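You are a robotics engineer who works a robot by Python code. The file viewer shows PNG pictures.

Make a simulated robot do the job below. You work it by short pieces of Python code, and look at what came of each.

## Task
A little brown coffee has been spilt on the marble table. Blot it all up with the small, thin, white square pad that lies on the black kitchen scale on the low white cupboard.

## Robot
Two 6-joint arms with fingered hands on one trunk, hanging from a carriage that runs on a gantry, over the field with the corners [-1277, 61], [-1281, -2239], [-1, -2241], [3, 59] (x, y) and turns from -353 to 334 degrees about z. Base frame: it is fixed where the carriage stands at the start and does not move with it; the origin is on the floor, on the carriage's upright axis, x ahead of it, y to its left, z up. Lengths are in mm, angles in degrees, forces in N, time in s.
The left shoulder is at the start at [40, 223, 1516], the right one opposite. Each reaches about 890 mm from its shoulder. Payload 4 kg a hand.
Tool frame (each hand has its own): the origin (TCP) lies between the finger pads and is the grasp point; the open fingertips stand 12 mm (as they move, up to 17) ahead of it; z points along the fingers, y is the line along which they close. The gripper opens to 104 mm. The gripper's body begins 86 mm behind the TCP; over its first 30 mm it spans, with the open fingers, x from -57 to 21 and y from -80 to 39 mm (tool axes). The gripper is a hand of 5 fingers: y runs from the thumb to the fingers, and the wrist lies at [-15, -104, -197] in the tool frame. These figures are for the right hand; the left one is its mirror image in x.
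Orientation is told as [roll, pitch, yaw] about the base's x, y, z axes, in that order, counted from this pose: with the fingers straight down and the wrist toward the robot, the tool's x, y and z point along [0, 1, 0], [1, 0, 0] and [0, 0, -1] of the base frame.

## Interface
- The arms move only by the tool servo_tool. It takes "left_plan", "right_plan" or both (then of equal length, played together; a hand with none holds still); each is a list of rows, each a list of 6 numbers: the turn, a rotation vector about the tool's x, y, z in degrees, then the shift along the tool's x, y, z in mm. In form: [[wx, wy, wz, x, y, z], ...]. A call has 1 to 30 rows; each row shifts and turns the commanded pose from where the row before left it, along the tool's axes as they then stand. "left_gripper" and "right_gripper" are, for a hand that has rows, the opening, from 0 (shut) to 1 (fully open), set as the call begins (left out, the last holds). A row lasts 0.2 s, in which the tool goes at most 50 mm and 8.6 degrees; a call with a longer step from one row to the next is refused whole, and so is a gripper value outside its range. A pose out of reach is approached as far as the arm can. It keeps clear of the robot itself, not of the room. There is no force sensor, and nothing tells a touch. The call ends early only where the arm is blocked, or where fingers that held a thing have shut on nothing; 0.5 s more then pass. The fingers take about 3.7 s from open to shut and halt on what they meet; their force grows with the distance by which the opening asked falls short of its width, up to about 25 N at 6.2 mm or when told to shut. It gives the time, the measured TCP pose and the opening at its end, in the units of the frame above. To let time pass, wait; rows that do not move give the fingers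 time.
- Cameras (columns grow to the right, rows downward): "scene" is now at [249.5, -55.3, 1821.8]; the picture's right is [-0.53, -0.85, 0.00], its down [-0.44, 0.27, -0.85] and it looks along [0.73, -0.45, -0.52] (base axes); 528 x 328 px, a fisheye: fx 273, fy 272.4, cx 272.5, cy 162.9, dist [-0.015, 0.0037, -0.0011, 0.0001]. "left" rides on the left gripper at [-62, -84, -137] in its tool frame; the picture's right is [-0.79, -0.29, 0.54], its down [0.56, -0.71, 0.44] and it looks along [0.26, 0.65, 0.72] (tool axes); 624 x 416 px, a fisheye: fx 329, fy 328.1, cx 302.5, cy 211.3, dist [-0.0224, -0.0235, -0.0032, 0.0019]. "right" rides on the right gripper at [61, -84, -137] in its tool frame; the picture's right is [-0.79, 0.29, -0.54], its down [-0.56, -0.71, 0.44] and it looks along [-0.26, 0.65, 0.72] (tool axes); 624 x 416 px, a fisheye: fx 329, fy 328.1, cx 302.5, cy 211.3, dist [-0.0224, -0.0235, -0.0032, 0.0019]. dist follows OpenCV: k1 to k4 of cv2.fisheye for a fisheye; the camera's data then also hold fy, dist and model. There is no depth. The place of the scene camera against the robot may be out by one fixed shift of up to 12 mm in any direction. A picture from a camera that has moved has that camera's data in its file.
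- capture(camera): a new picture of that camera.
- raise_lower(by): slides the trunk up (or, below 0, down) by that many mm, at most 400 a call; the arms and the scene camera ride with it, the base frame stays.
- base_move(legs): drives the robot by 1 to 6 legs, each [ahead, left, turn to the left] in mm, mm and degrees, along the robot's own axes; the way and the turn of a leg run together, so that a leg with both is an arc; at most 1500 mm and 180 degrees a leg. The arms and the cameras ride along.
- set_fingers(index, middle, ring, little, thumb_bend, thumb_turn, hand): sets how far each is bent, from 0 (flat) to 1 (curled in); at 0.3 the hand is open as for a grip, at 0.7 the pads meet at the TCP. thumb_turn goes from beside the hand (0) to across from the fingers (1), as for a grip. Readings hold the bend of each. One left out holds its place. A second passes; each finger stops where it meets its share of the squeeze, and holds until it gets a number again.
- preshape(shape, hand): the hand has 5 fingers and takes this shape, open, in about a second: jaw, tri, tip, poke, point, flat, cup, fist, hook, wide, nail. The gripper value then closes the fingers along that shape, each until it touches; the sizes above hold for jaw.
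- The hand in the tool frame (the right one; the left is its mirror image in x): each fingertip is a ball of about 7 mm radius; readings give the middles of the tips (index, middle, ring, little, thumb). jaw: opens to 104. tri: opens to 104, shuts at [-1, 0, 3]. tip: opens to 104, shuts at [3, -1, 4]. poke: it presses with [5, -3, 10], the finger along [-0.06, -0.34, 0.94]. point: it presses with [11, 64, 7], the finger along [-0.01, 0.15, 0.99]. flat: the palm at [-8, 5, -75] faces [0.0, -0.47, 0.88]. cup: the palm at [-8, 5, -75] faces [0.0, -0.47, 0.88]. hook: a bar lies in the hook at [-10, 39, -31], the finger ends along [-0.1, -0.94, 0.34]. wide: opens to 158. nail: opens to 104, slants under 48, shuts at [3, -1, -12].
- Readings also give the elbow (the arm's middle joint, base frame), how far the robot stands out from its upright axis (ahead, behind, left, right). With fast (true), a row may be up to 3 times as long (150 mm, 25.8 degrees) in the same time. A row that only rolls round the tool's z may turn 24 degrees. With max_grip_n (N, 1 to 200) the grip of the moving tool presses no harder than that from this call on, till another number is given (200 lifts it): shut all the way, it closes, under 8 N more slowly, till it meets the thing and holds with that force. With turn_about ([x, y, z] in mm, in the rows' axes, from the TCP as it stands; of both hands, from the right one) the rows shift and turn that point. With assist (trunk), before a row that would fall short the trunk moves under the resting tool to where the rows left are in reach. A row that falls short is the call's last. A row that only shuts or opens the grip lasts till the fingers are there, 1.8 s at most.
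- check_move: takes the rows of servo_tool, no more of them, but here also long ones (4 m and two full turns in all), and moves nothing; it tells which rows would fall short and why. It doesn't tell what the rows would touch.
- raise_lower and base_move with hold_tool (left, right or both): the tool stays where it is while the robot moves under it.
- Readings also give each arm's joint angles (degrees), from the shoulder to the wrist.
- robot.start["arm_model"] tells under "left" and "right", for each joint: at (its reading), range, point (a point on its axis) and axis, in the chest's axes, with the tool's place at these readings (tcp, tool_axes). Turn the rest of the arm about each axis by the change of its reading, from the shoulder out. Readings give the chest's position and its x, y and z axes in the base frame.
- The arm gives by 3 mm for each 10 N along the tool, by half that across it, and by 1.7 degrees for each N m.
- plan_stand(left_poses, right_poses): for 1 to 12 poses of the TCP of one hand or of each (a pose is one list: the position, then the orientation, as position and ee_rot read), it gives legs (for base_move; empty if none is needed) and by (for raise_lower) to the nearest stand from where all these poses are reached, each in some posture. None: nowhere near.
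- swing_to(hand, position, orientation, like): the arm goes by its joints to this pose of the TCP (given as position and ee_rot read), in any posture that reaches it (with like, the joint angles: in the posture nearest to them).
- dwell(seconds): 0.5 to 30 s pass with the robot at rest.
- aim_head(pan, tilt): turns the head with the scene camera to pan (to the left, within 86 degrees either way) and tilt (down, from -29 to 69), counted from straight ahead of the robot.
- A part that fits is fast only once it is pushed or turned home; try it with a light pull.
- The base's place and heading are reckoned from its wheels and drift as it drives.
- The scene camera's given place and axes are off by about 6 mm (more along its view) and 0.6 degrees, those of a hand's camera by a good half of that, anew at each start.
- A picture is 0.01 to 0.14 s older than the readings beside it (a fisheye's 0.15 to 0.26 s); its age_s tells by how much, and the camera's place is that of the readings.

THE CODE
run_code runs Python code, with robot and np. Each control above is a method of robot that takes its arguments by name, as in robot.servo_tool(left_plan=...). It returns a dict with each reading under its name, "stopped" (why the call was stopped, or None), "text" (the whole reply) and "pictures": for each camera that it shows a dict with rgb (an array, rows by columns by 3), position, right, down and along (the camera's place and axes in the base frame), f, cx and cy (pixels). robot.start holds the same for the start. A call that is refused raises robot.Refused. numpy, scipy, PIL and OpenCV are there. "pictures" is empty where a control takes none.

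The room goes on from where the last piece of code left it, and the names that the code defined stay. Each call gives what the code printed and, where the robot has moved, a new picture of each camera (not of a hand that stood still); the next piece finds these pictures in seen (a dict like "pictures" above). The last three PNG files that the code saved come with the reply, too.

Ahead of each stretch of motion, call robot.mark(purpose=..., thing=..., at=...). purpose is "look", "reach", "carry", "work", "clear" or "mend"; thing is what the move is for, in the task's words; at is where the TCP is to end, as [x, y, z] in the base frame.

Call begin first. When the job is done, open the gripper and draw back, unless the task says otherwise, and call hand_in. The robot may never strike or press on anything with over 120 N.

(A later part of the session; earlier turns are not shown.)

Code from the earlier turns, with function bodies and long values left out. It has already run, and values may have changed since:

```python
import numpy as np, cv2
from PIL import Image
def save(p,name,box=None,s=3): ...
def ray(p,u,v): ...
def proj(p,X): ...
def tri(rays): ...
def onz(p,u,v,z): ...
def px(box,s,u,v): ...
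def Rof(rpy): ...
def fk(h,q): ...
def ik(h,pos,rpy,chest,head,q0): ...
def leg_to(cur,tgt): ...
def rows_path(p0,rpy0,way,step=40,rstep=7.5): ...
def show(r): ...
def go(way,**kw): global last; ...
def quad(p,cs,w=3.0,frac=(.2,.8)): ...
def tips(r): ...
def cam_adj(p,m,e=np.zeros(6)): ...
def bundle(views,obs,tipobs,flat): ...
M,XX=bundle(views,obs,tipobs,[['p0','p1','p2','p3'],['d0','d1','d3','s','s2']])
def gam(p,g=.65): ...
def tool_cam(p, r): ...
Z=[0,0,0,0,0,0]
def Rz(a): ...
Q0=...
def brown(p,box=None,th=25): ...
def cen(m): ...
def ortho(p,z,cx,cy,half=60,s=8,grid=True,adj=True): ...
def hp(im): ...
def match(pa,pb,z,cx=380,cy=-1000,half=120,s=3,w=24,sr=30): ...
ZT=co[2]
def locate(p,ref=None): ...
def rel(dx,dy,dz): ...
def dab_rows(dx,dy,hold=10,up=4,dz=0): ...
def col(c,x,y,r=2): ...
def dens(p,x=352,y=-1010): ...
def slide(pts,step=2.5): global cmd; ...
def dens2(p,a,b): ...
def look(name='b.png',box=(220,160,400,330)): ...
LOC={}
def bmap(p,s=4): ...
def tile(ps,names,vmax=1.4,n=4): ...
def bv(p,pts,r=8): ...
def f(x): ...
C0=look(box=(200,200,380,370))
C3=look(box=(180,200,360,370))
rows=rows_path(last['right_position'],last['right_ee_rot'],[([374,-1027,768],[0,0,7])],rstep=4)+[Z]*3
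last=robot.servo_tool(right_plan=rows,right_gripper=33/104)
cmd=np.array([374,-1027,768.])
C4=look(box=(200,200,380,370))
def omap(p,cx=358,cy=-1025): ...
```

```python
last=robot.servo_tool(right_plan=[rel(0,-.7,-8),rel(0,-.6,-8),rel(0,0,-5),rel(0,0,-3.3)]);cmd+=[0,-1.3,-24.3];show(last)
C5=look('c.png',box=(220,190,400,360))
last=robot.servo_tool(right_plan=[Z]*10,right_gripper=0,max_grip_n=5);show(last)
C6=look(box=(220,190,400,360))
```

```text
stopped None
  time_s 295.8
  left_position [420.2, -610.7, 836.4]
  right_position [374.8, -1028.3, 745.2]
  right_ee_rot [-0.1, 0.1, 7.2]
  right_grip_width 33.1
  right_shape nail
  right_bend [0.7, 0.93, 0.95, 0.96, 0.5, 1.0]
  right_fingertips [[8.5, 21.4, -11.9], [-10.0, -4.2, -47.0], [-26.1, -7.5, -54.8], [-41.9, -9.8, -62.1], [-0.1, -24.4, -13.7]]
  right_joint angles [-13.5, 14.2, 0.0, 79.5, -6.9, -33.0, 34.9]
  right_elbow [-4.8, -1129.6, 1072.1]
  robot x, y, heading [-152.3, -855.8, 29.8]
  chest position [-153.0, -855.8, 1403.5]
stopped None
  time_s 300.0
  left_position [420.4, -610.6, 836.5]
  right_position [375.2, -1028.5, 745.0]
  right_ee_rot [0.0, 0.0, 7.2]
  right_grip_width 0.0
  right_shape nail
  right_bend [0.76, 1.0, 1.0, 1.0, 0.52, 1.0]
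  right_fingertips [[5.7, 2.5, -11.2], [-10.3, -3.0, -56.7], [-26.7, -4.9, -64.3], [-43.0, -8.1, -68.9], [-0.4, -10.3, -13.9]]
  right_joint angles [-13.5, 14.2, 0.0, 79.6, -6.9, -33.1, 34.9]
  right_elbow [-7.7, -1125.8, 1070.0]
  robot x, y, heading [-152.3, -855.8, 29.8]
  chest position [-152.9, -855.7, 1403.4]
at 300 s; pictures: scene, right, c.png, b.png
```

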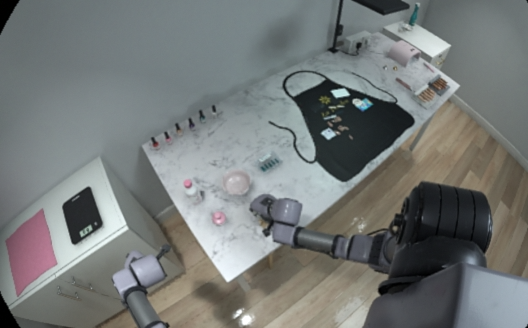

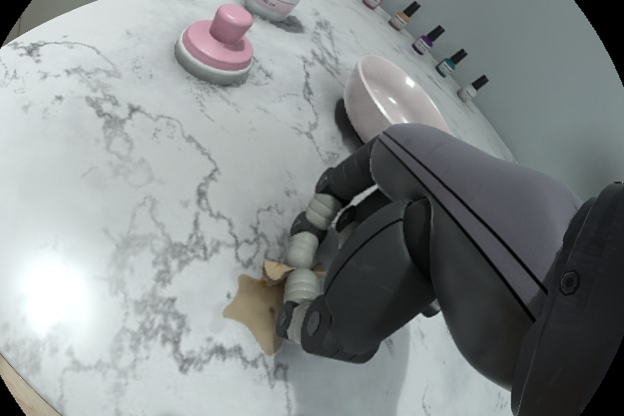

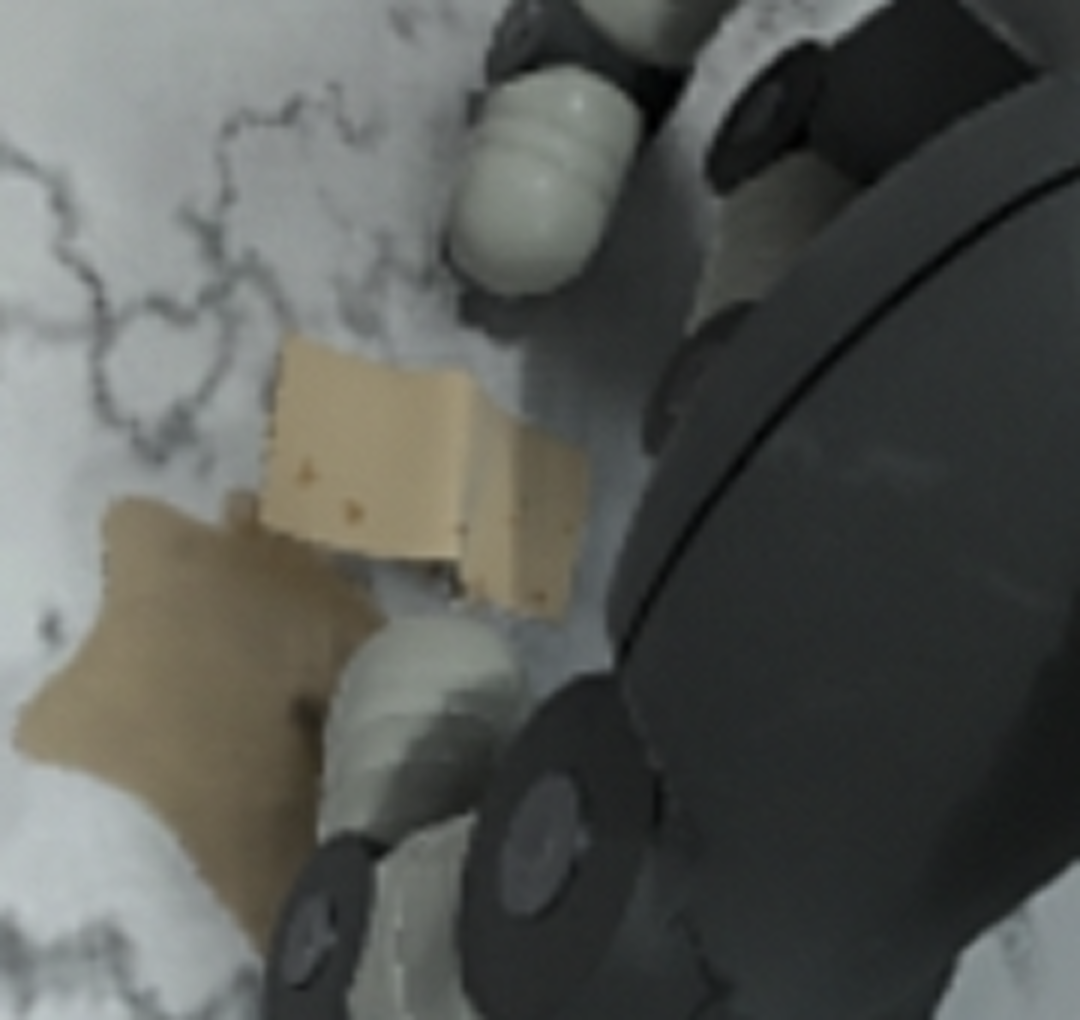

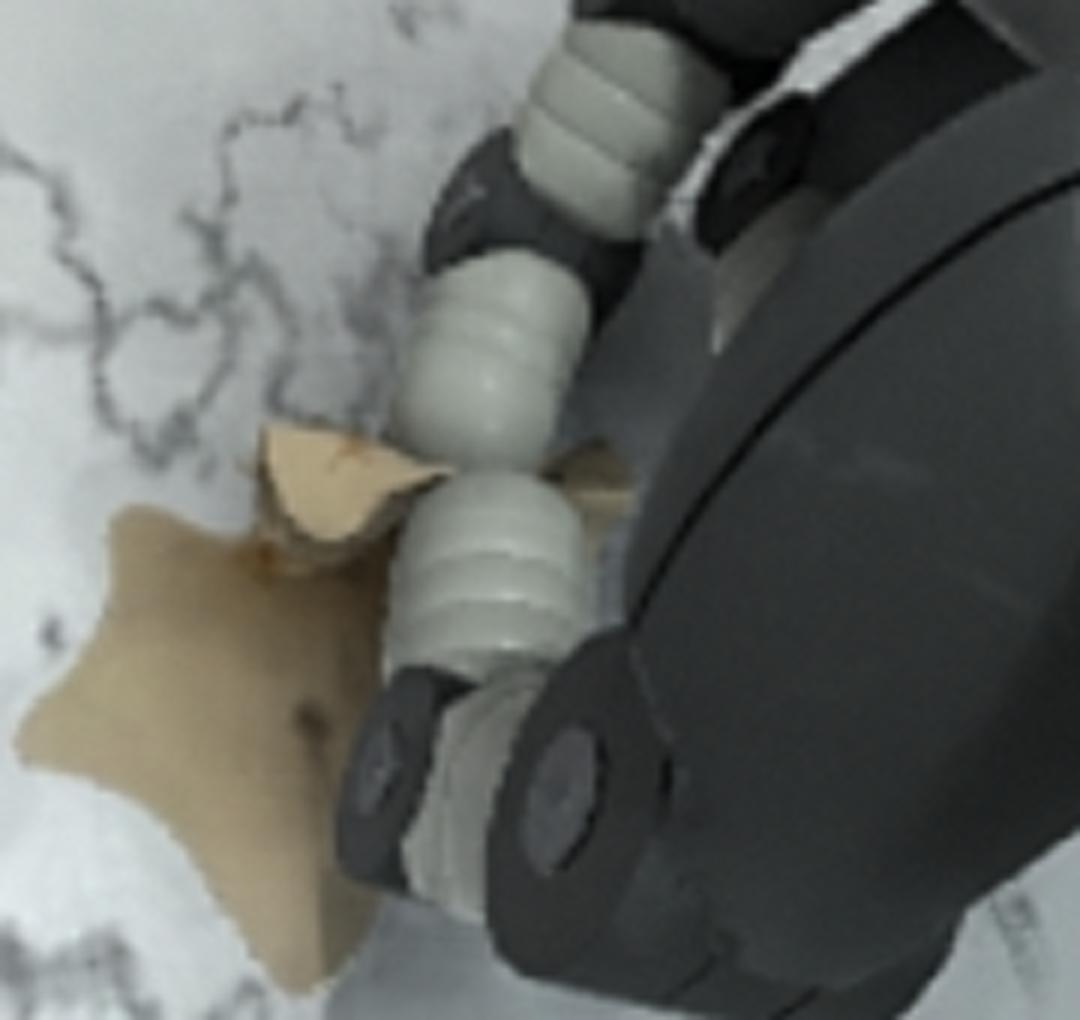

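```python
robot.mark(purpose="carry",thing="wet white pad, lifted off the film",at=[360,-1033,778])
last=robot.servo_tool(right_plan=[rel(0,0,4),rel(0,0,6),rel(-3,-1,8),rel(-6,-2,8),rel(-5,-2,8)]+[Z]*4);cmd+=[-14,-5,34];show(last)
C7=look(box=(190,220,370,390))
Image.fromarray(np.hstack([omap(C4),omap(C7)])).save('a.png')
Image.fromarray(tile([Q0,C4,C7],'0 C4 C7'.split(),.8,3)).save('c.png')
```

```text
stopped None
  time_s 301.9
  left_position [420.1, -610.5, 836.4]
  right_position [360.5, -1034.9, 778.6]
  right_ee_rot [-0.1, 0.1, 7.2]
  right_grip_width 0.0
  right_shape nail
  right_bend [0.76, 1.0, 1.0, 1.0, 0.52, 1.0]
  right_fingertips [[5.7, 2.5, -11.2], [-10.3, -3.0, -56.7], [-26.7, -4.9, -64.3], [-43.0, -8.1, -68.9], [-0.4, -10.3, -13.9]]
  right_joint angles [-18.7, 15.9, 0.0, 90.1, -5.9, -38.7, 35.9]
  right_elbow [-27.4, -1149.8, 1079.1]
  robot x, y, heading [-152.3, -855.8, 29.8]
  chest position [-153.1, -855.7, 1403.4]
0 area 1393.8125 sum 1379
C4 area 1359.625 sum 410
C7 area 1400.4375 sum 501
at 302 s; pictures: scene, right, b.png, a.png, c.png
```

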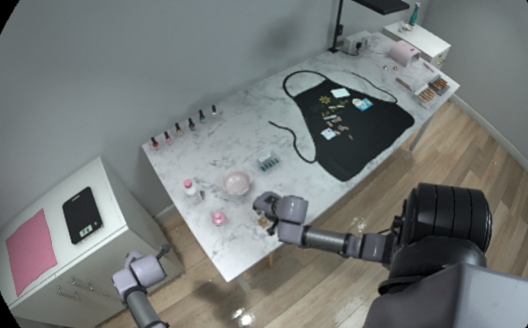

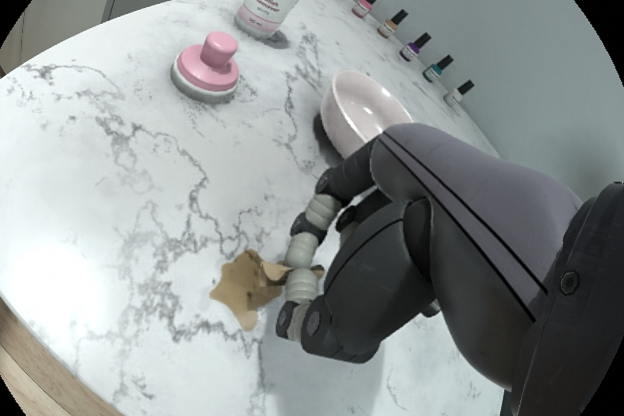

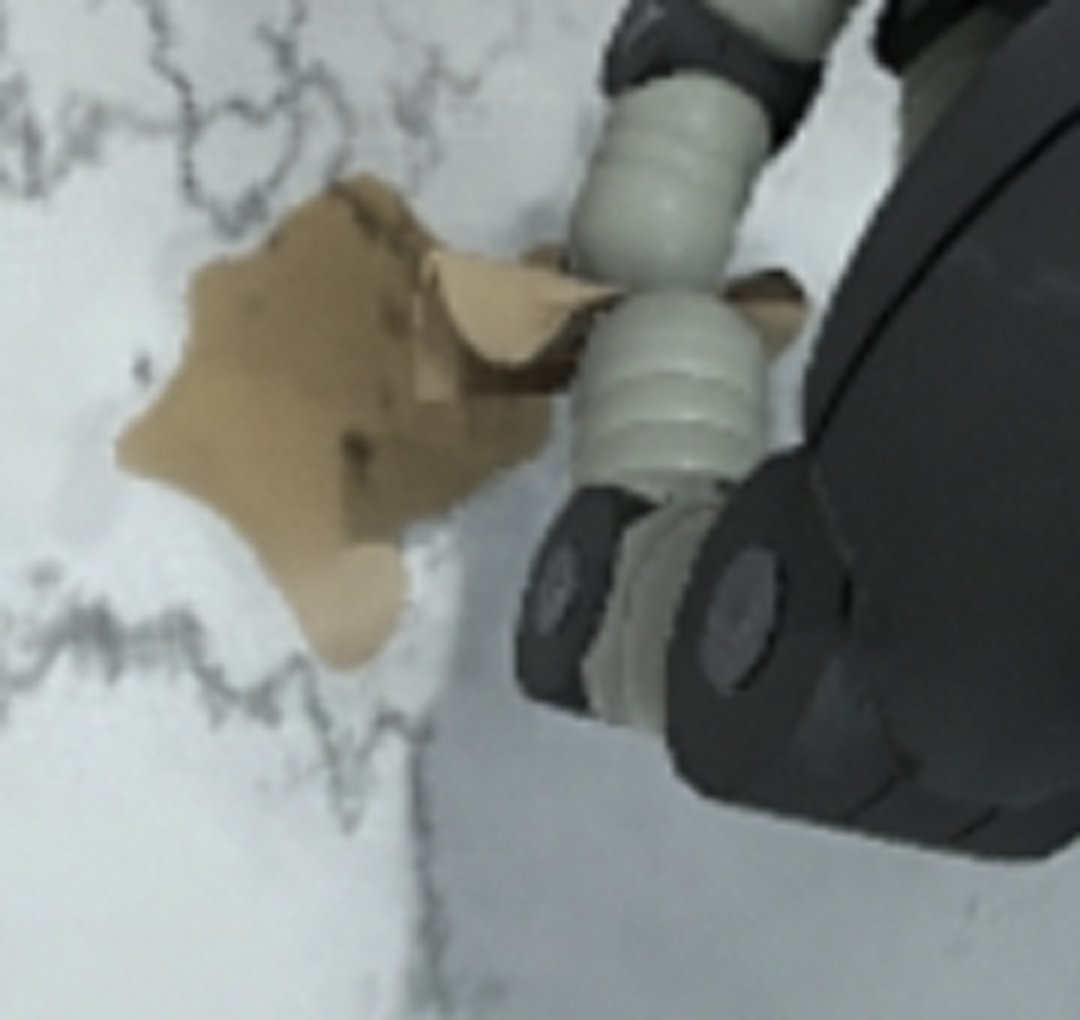

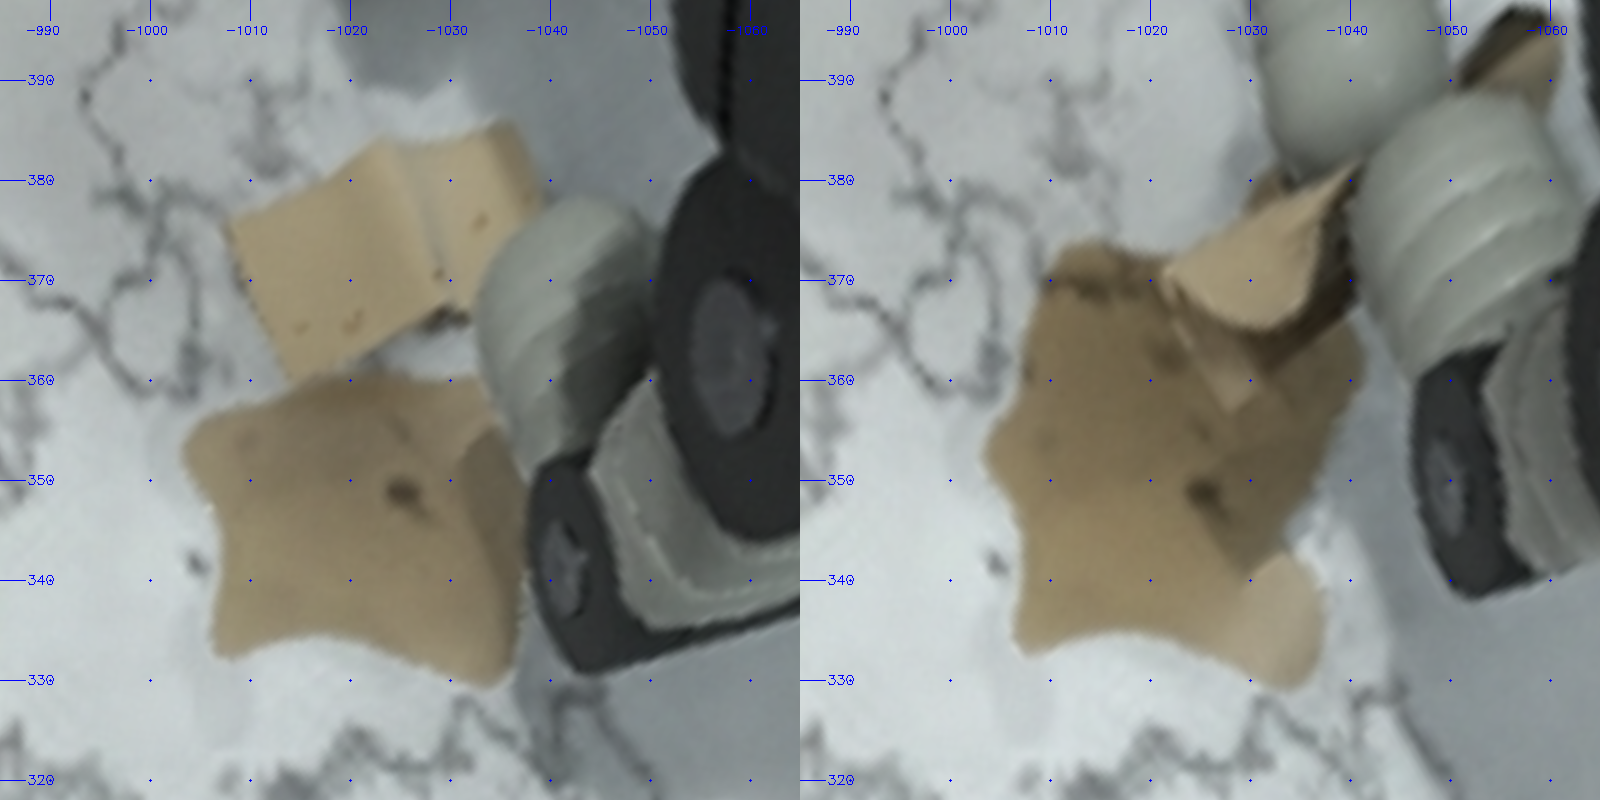

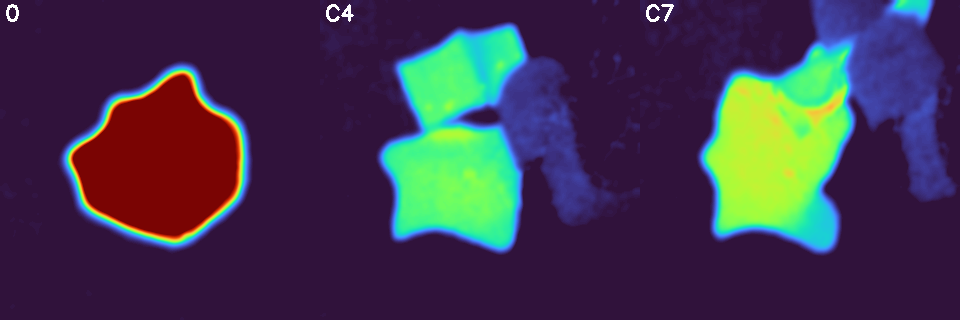

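```python
print(bv(C7,[(339,-1012),(352,-1015),(364,-1013),(336,-1033)]))
robot.mark(purpose="carry",thing="full white pad, over the empty bowl to squeeze it out",at=[533,-1033,808])
way=[([385,-1033,805],[0,0,7],14),([430,-1033,818],[0,0,7],24),([505,-1033,818],[0,0,7],25),([533,-1033,808],[0,0,7],12)]
rows=rows_path(last['right_position'],last['right_ee_rot'],way)
ck=robot.check_move(right_plan=rows)['text'];print(ck)
if ck.startswith('every'):
    last=robot.servo_tool(right_plan=rows+[Z]*2);cmd=np.array([533,-1033,808.])
    D0=look('a.png',box=(190,220,370,390))
    robot.mark(purpose="work",thing="squeeze the white pad over the bowl",at=[533,-1033,808])
    last=robot.servo_tool(right_plan=[Z]*20,right_gripper=0,max_grip_n=25);show(last)
    D1=look(box=(190,220,370,390))
```

```text
[0.39, 0.435, 0.439, 0.234]
every row is in reach
right fingertips at the last pose, as now bent (base frame): [[534.0, -1026.0, 820.0], [531.0, -1042.0, 865.0], [531.0, -1059.0, 872.0], [530.0, -1075.0, 877.0], [523.0, -1033.0, 821.0]]
stopped None
  time_s 308.7
  left_position [420.1, -610.6, 836.3]
  right_position [533.4, -1031.8, 806.8]
  right_ee_rot [0.0, 0.0, 6.6]
  right_grip_width 0.0
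  right_shape nail
  right_bend [0.81, 1.0, 1.0, 1.0, 0.88, 1.0]
  right_fingertips [[4.0, -8.3, -19.3], [-9.7, -3.0, -58.1], [-27.6, -3.9, -64.5], [-42.1, -7.4, -70.7], [-4.9, 5.0, -17.8]]
  right_joint angles [9.5, 21.5, 0.0, 65.0, 9.1, -40.7, 21.1]
  right_elbow [127.5, -1096.2, 1091.3]
  robot x, y, heading [-152.3, -855.8, 29.8]
  chest position [-153.1, -855.7, 1403.4]
at 309 s; pictures: scene, right, a.png, b.png
```

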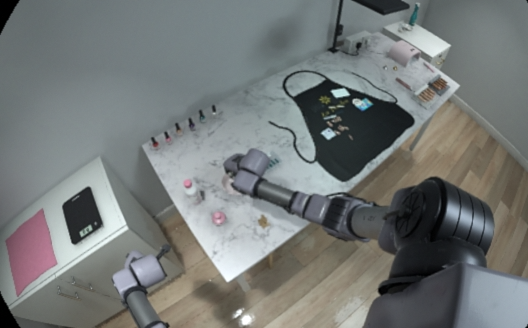

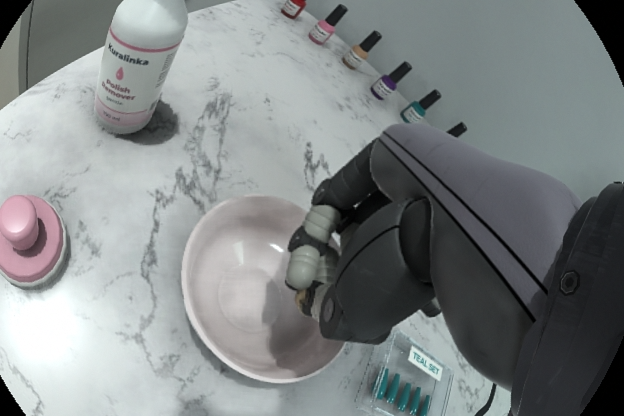

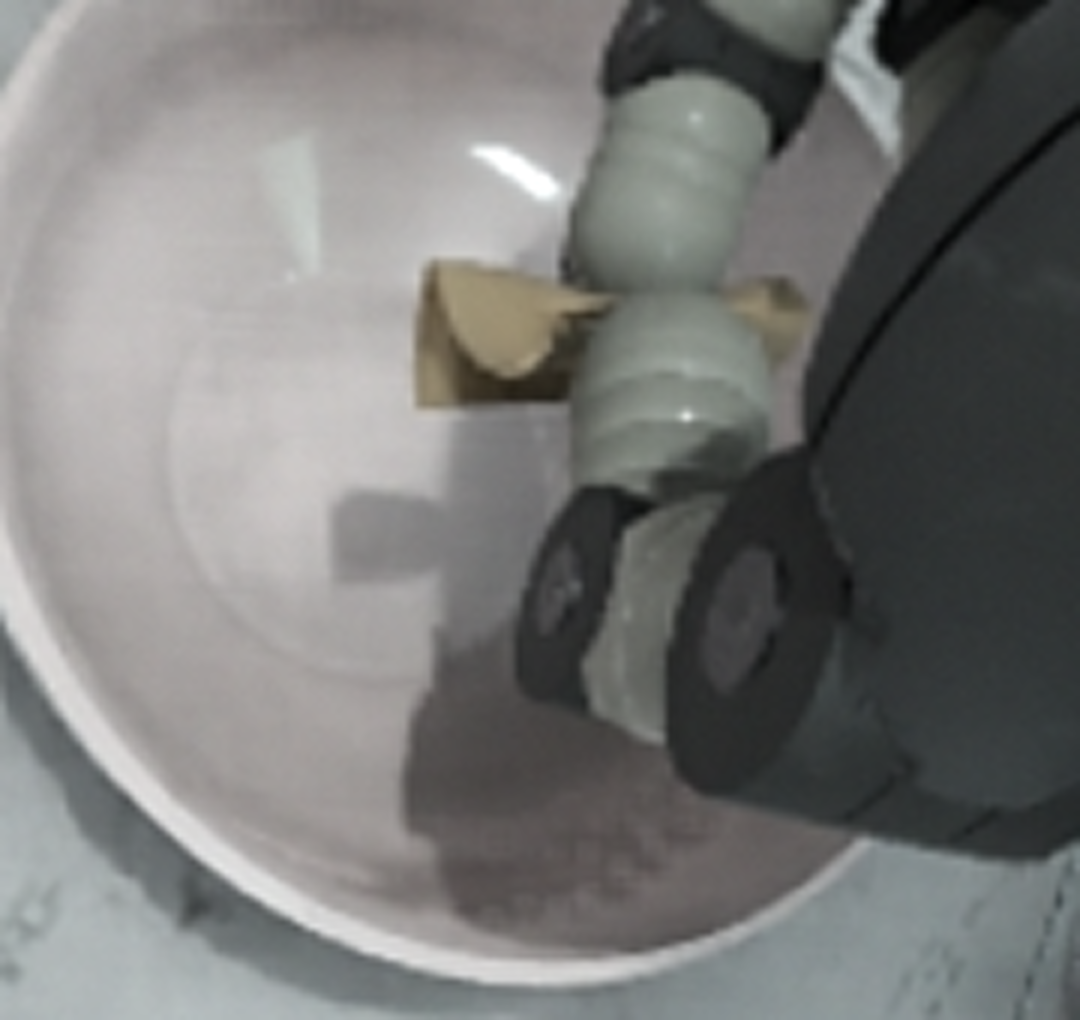

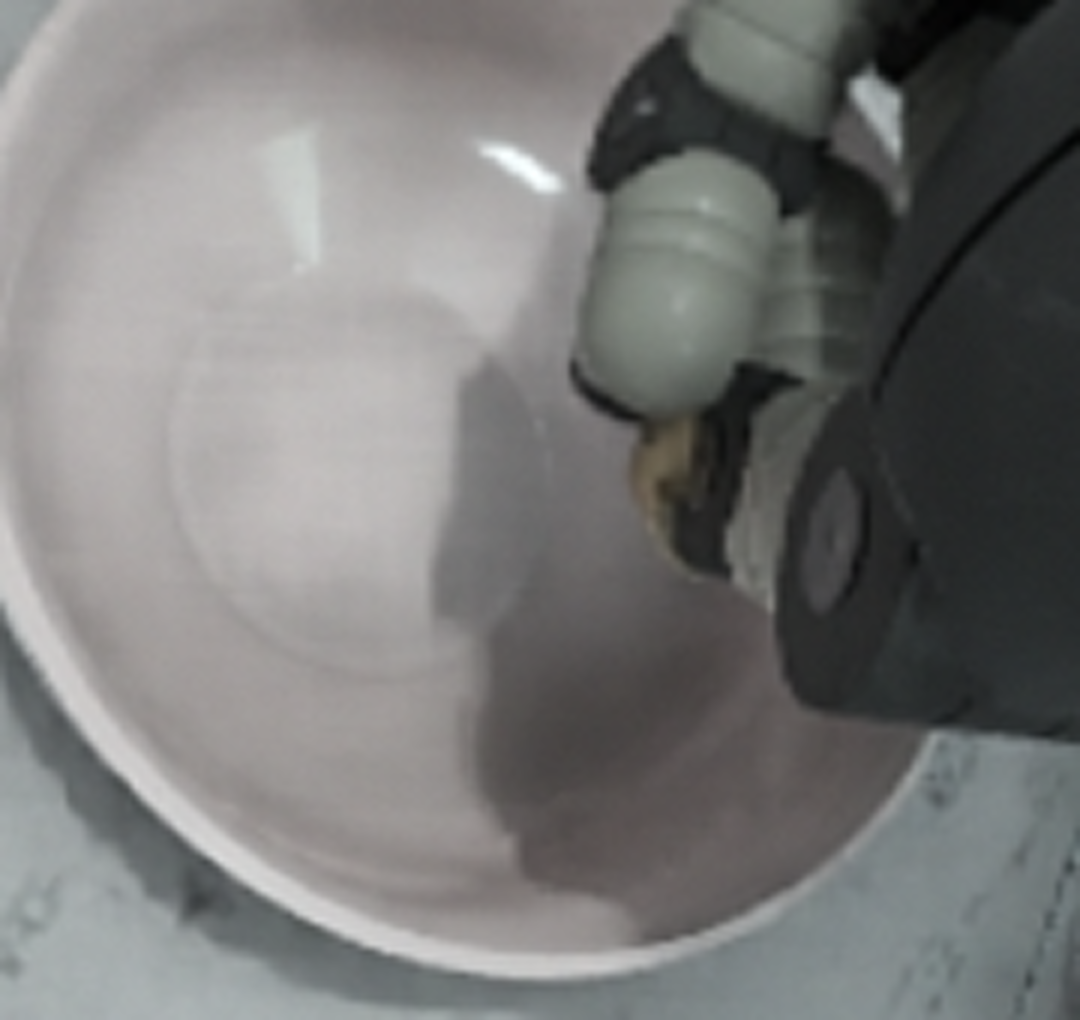

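```python
last=robot.dwell(seconds=3);D2=look('c.png',box=(190,220,370,390))
robot.mark(purpose="carry",thing="white pad back to the coffee film",at=[356,-1024,775])
way=[([525,-1033,825],[0,0,7],8),([430,-1030,828],[0,0,7],20),([375,-1026,805],[0,0,7],20),([356,-1024,775],[0,0,7],12)]
rows=rows_path(last['right_position'],last['right_ee_rot'],way)
last=robot.servo_tool(right_plan=rows+[Z]*2);cmd=np.array([356,-1024,775.]);show(last)
D3=look(box=(190,220,370,390))
save(robot.capture(camera='scene')['pictures']['scene'],'a.png',(215,160,300,245),11)
```

```text
stopped None
  time_s 315.0
  left_position [420.2, -610.6, 836.4]
  right_position [356.1, -1024.0, 775.6]
  right_ee_rot [0.1, 0.0, 7.2]
  right_grip_width 0.0
  right_shape nail
  right_bend [0.81, 1.0, 1.0, 1.0, 0.88, 1.0]
  right_fingertips [[4.0, -8.3, -19.3], [-9.7, -3.0, -58.1], [-27.6, -3.9, -64.5], [-42.1, -7.4, -70.7], [-4.9, 5.0, -17.8]]
  right_joint angles [-18.5, 14.2, 0.0, 90.1, -7.4, -38.8, 35.7]
  right_elbow [-31.8, -1141.5, 1077.1]
  robot x, y, heading [-152.3, -855.8, 29.8]
  chest position [-153.0, -855.7, 1403.4]
at 315 s; pictures: scene, right, c.png, b.png, a.png
```

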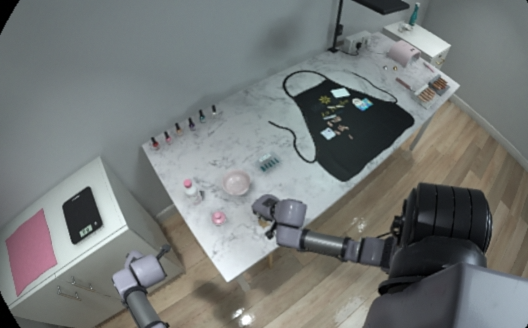

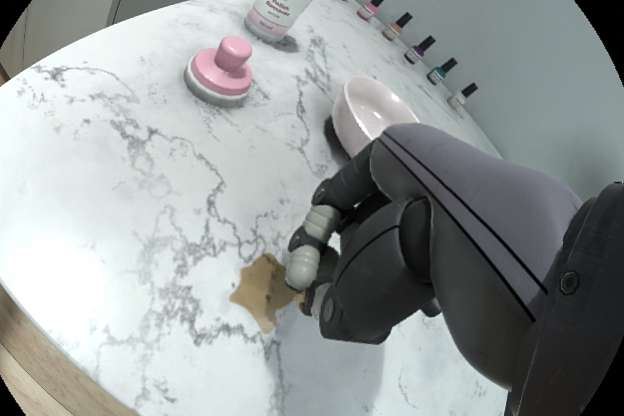

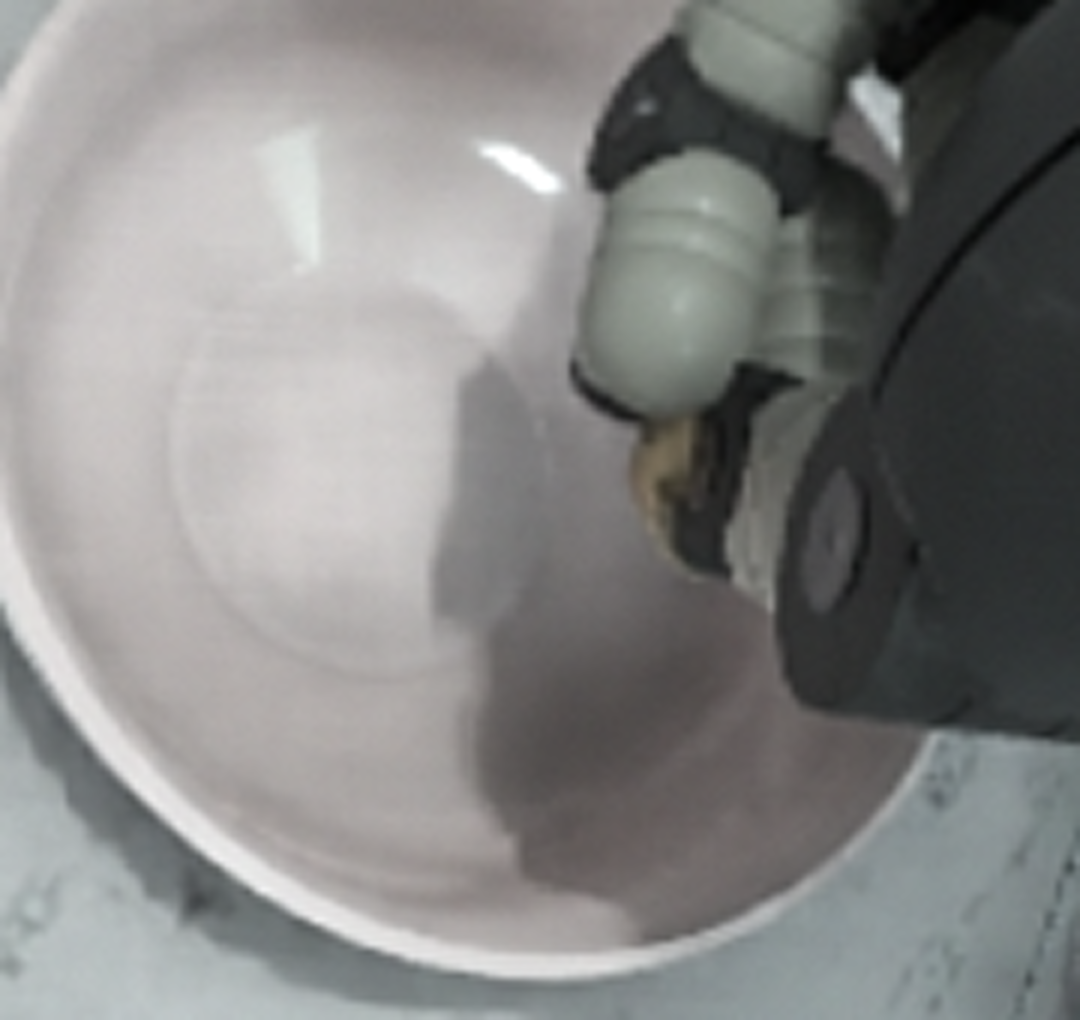

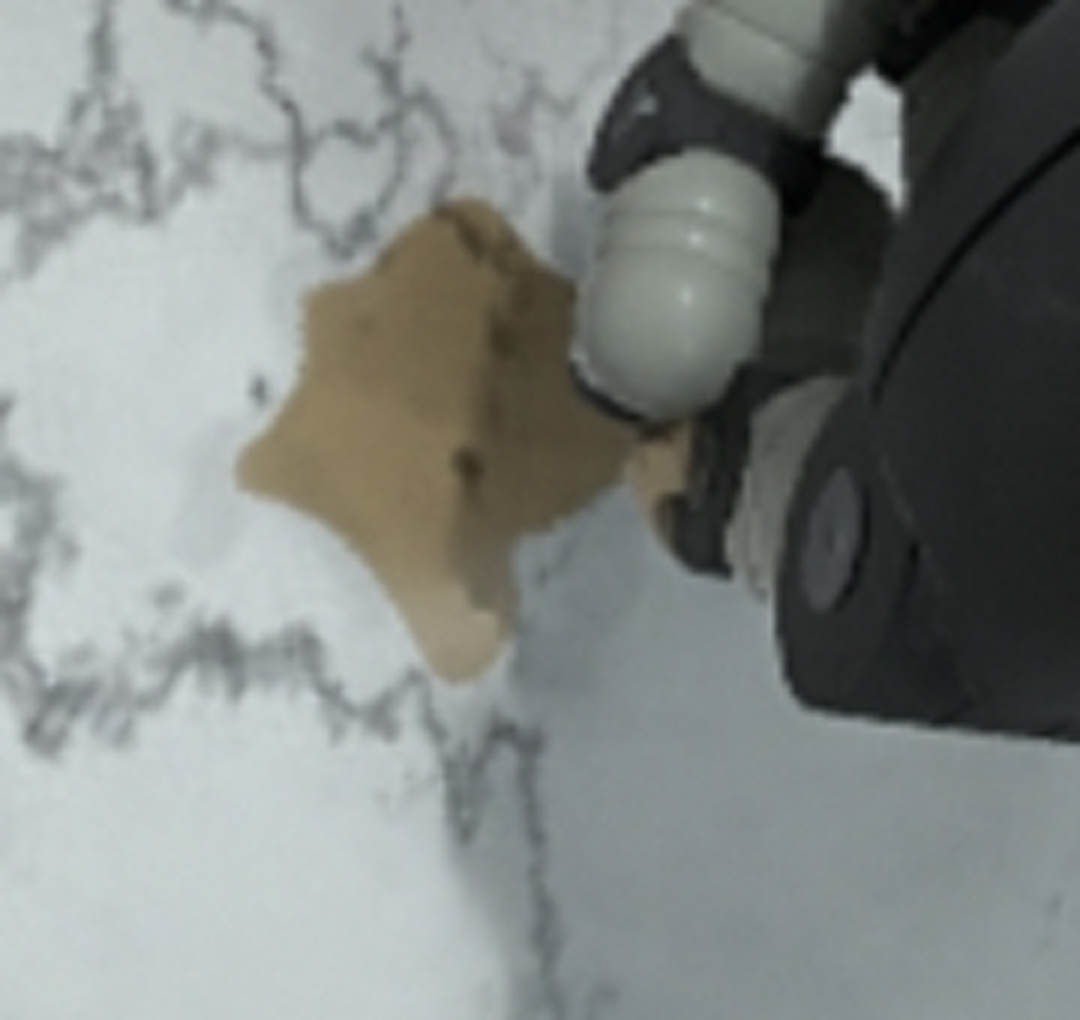

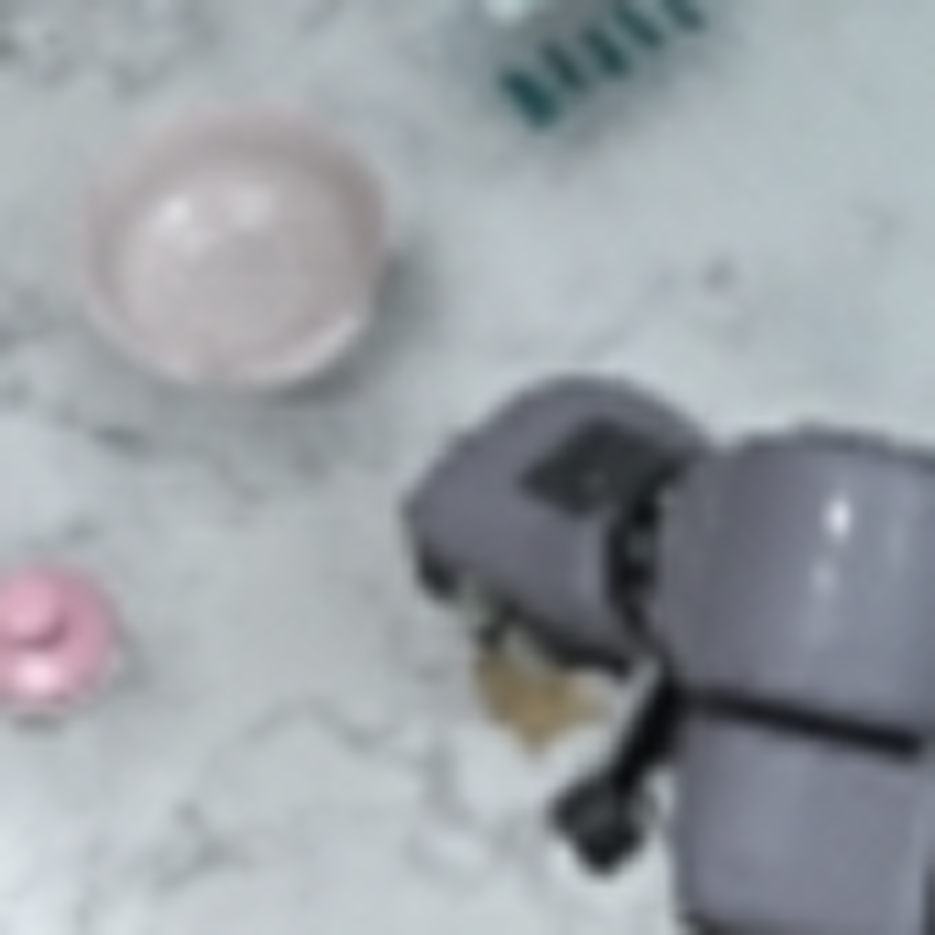

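```python
robot.mark(purpose="work",thing="lay the white pad on the coffee film",at=[359,-1018,753])
last=robot.servo_tool(right_plan=[rel(1.5,3,-8),rel(1.5,3,-8),rel(0,0,-6),Z]);cmd+=[3,6,-22]
D4=look('c.png',box=(200,200,380,370))
last=robot.servo_tool(right_plan=[Z]*12,right_gripper=44/104,max_grip_n=5);show(last)
D5=look(box=(200,200,380,370))
Image.fromarray(np.hstack([omap(D4),omap(D5)])).save('a.png')
```

```text
stopped None
  time_s 319.3
  left_position [420.1, -610.6, 836.3]
  right_position [359.2, -1020.1, 755.0]
  right_ee_rot [0.1, 0.0, 7.2]
  right_grip_width 43.3
  right_shape nail
  right_bend [0.63, 0.93, 0.95, 0.96, 0.4, 1.0]
  right_fingertips [[8.9, 27.5, -12.0], [-9.6, -4.4, -47.7], [-25.7, -7.5, -54.9], [-42.4, -10.3, -62.3], [-0.1, -30.8, -12.8]]
  right_joint angles [-16.0, 12.7, 0.0, 84.1, -9.0, -35.2, 35.8]
  right_elbow [-25.0, -1128.0, 1071.2]
  robot x, y, heading [-152.3, -855.8, 29.8]
  chest position [-153.1, -855.7, 1403.4]
at 319 s; pictures: scene, right, c.png, b.png, a.png
```

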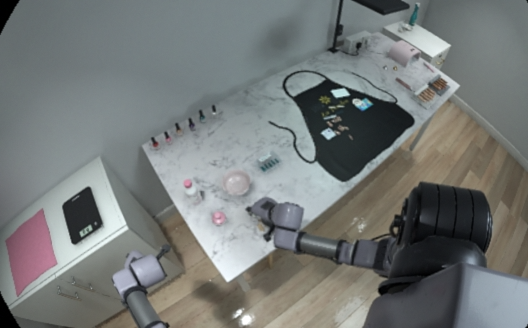

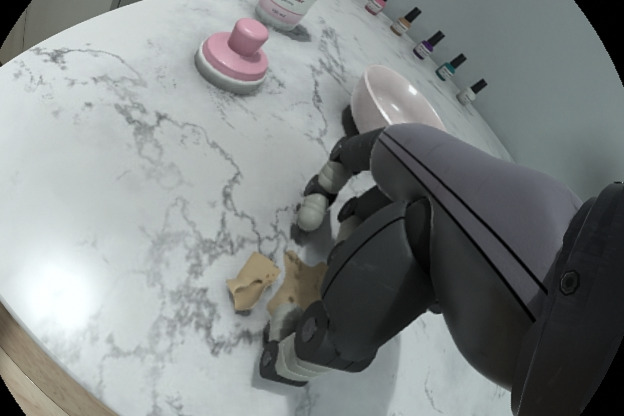

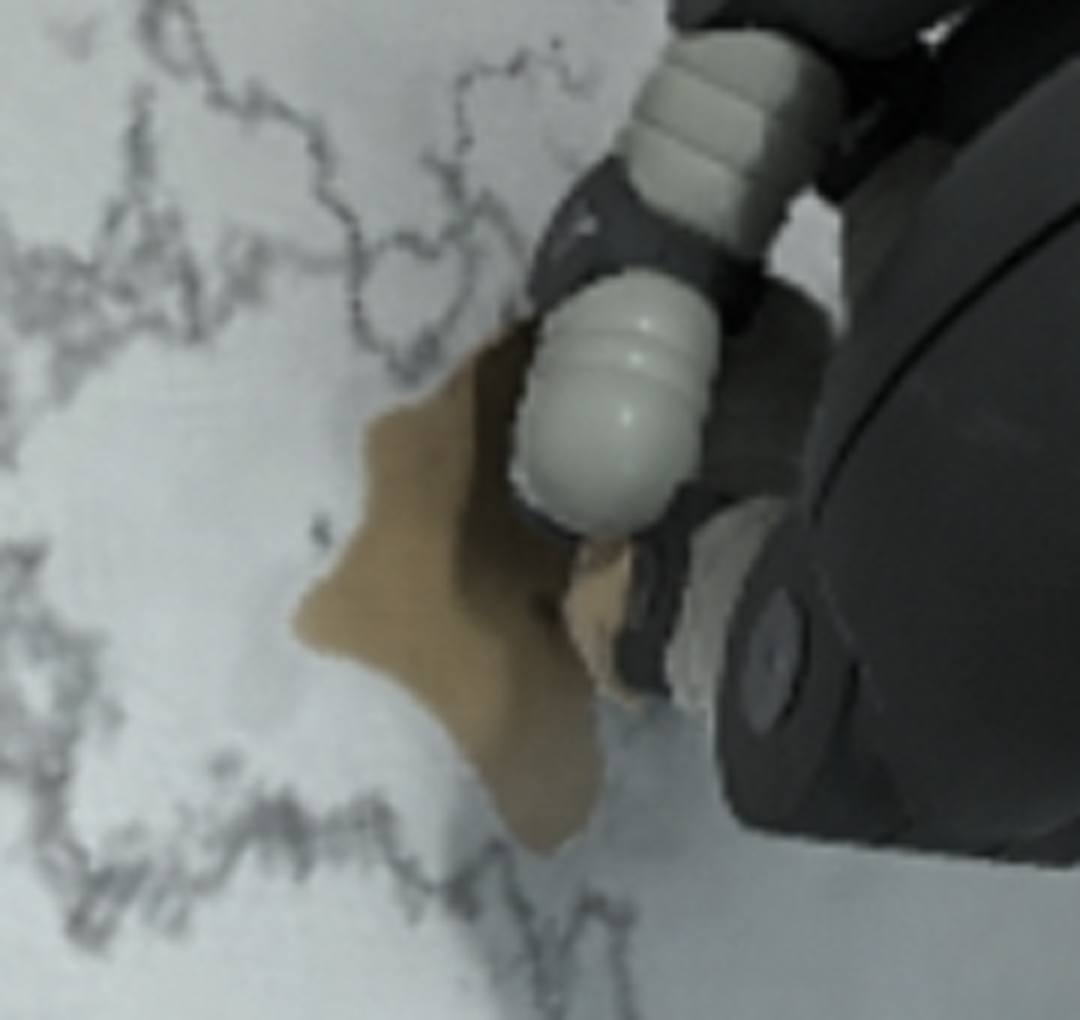

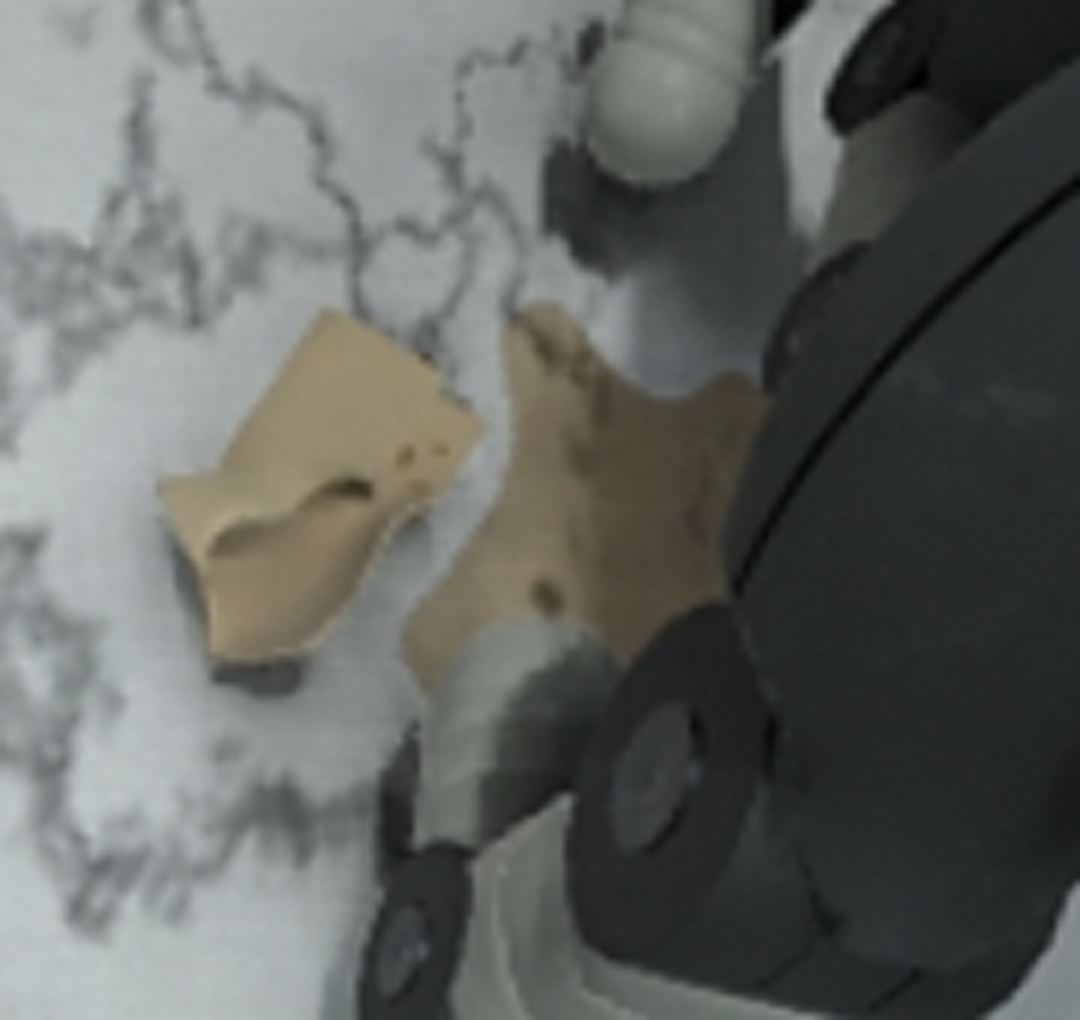

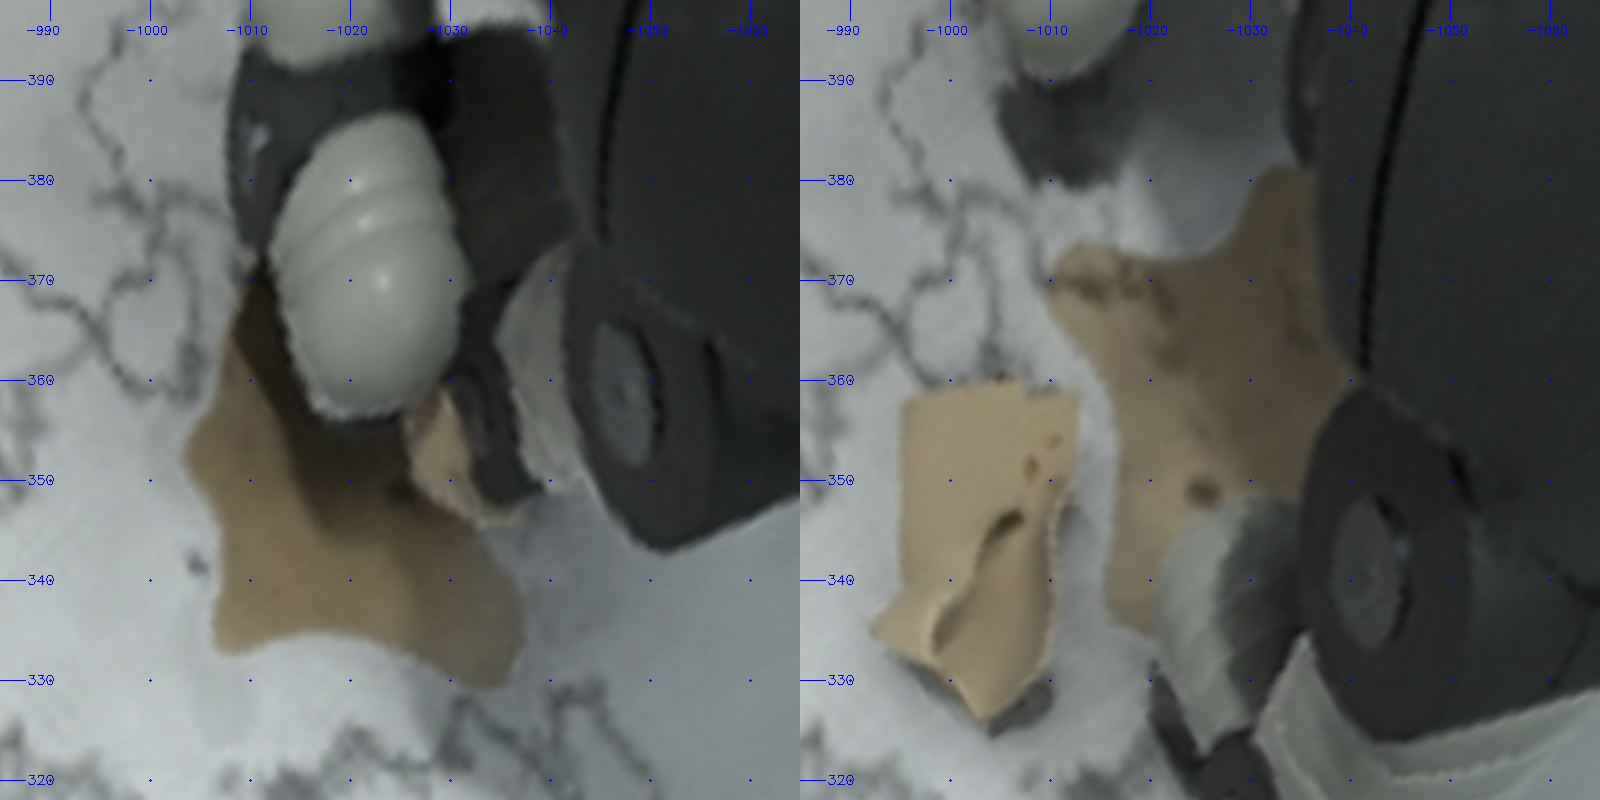

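```python
robot.mark(purpose="work",thing="let the white pad soak up the coffee",at=[359,-1018,753])
last=robot.dwell(seconds=10);D6=look(box=(200,200,380,370))
for p in (C7,D3,D5,D6):print(bv(p,[(356,-1020),(360,-1030),(341,-1019),(353,-1000)]))
Image.fromarray(np.hstack([omap(D5),omap(D6)])).save('a.png')
Image.fromarray(tile([C7,D3,D5,D6],'C7 D3 D5 D6'.split(),.8,4)).save('c.png')
```

```text
[0.442, 0.376, 0.413, -0.006]
[0.438, 0.393, 0.419, -0.01]
[0.324, 0.338, 0.274, 0.33]
[0.321, 0.33, 0.269, 0.33]
C7 area 1400.4375 sum 501
D3 area 1236.1875 sum 447
D5 area 1277.0 sum 384
D6 area 1275.5 sum 381
at 329 s; pictures: scene, b.png, a.png, c.png
```

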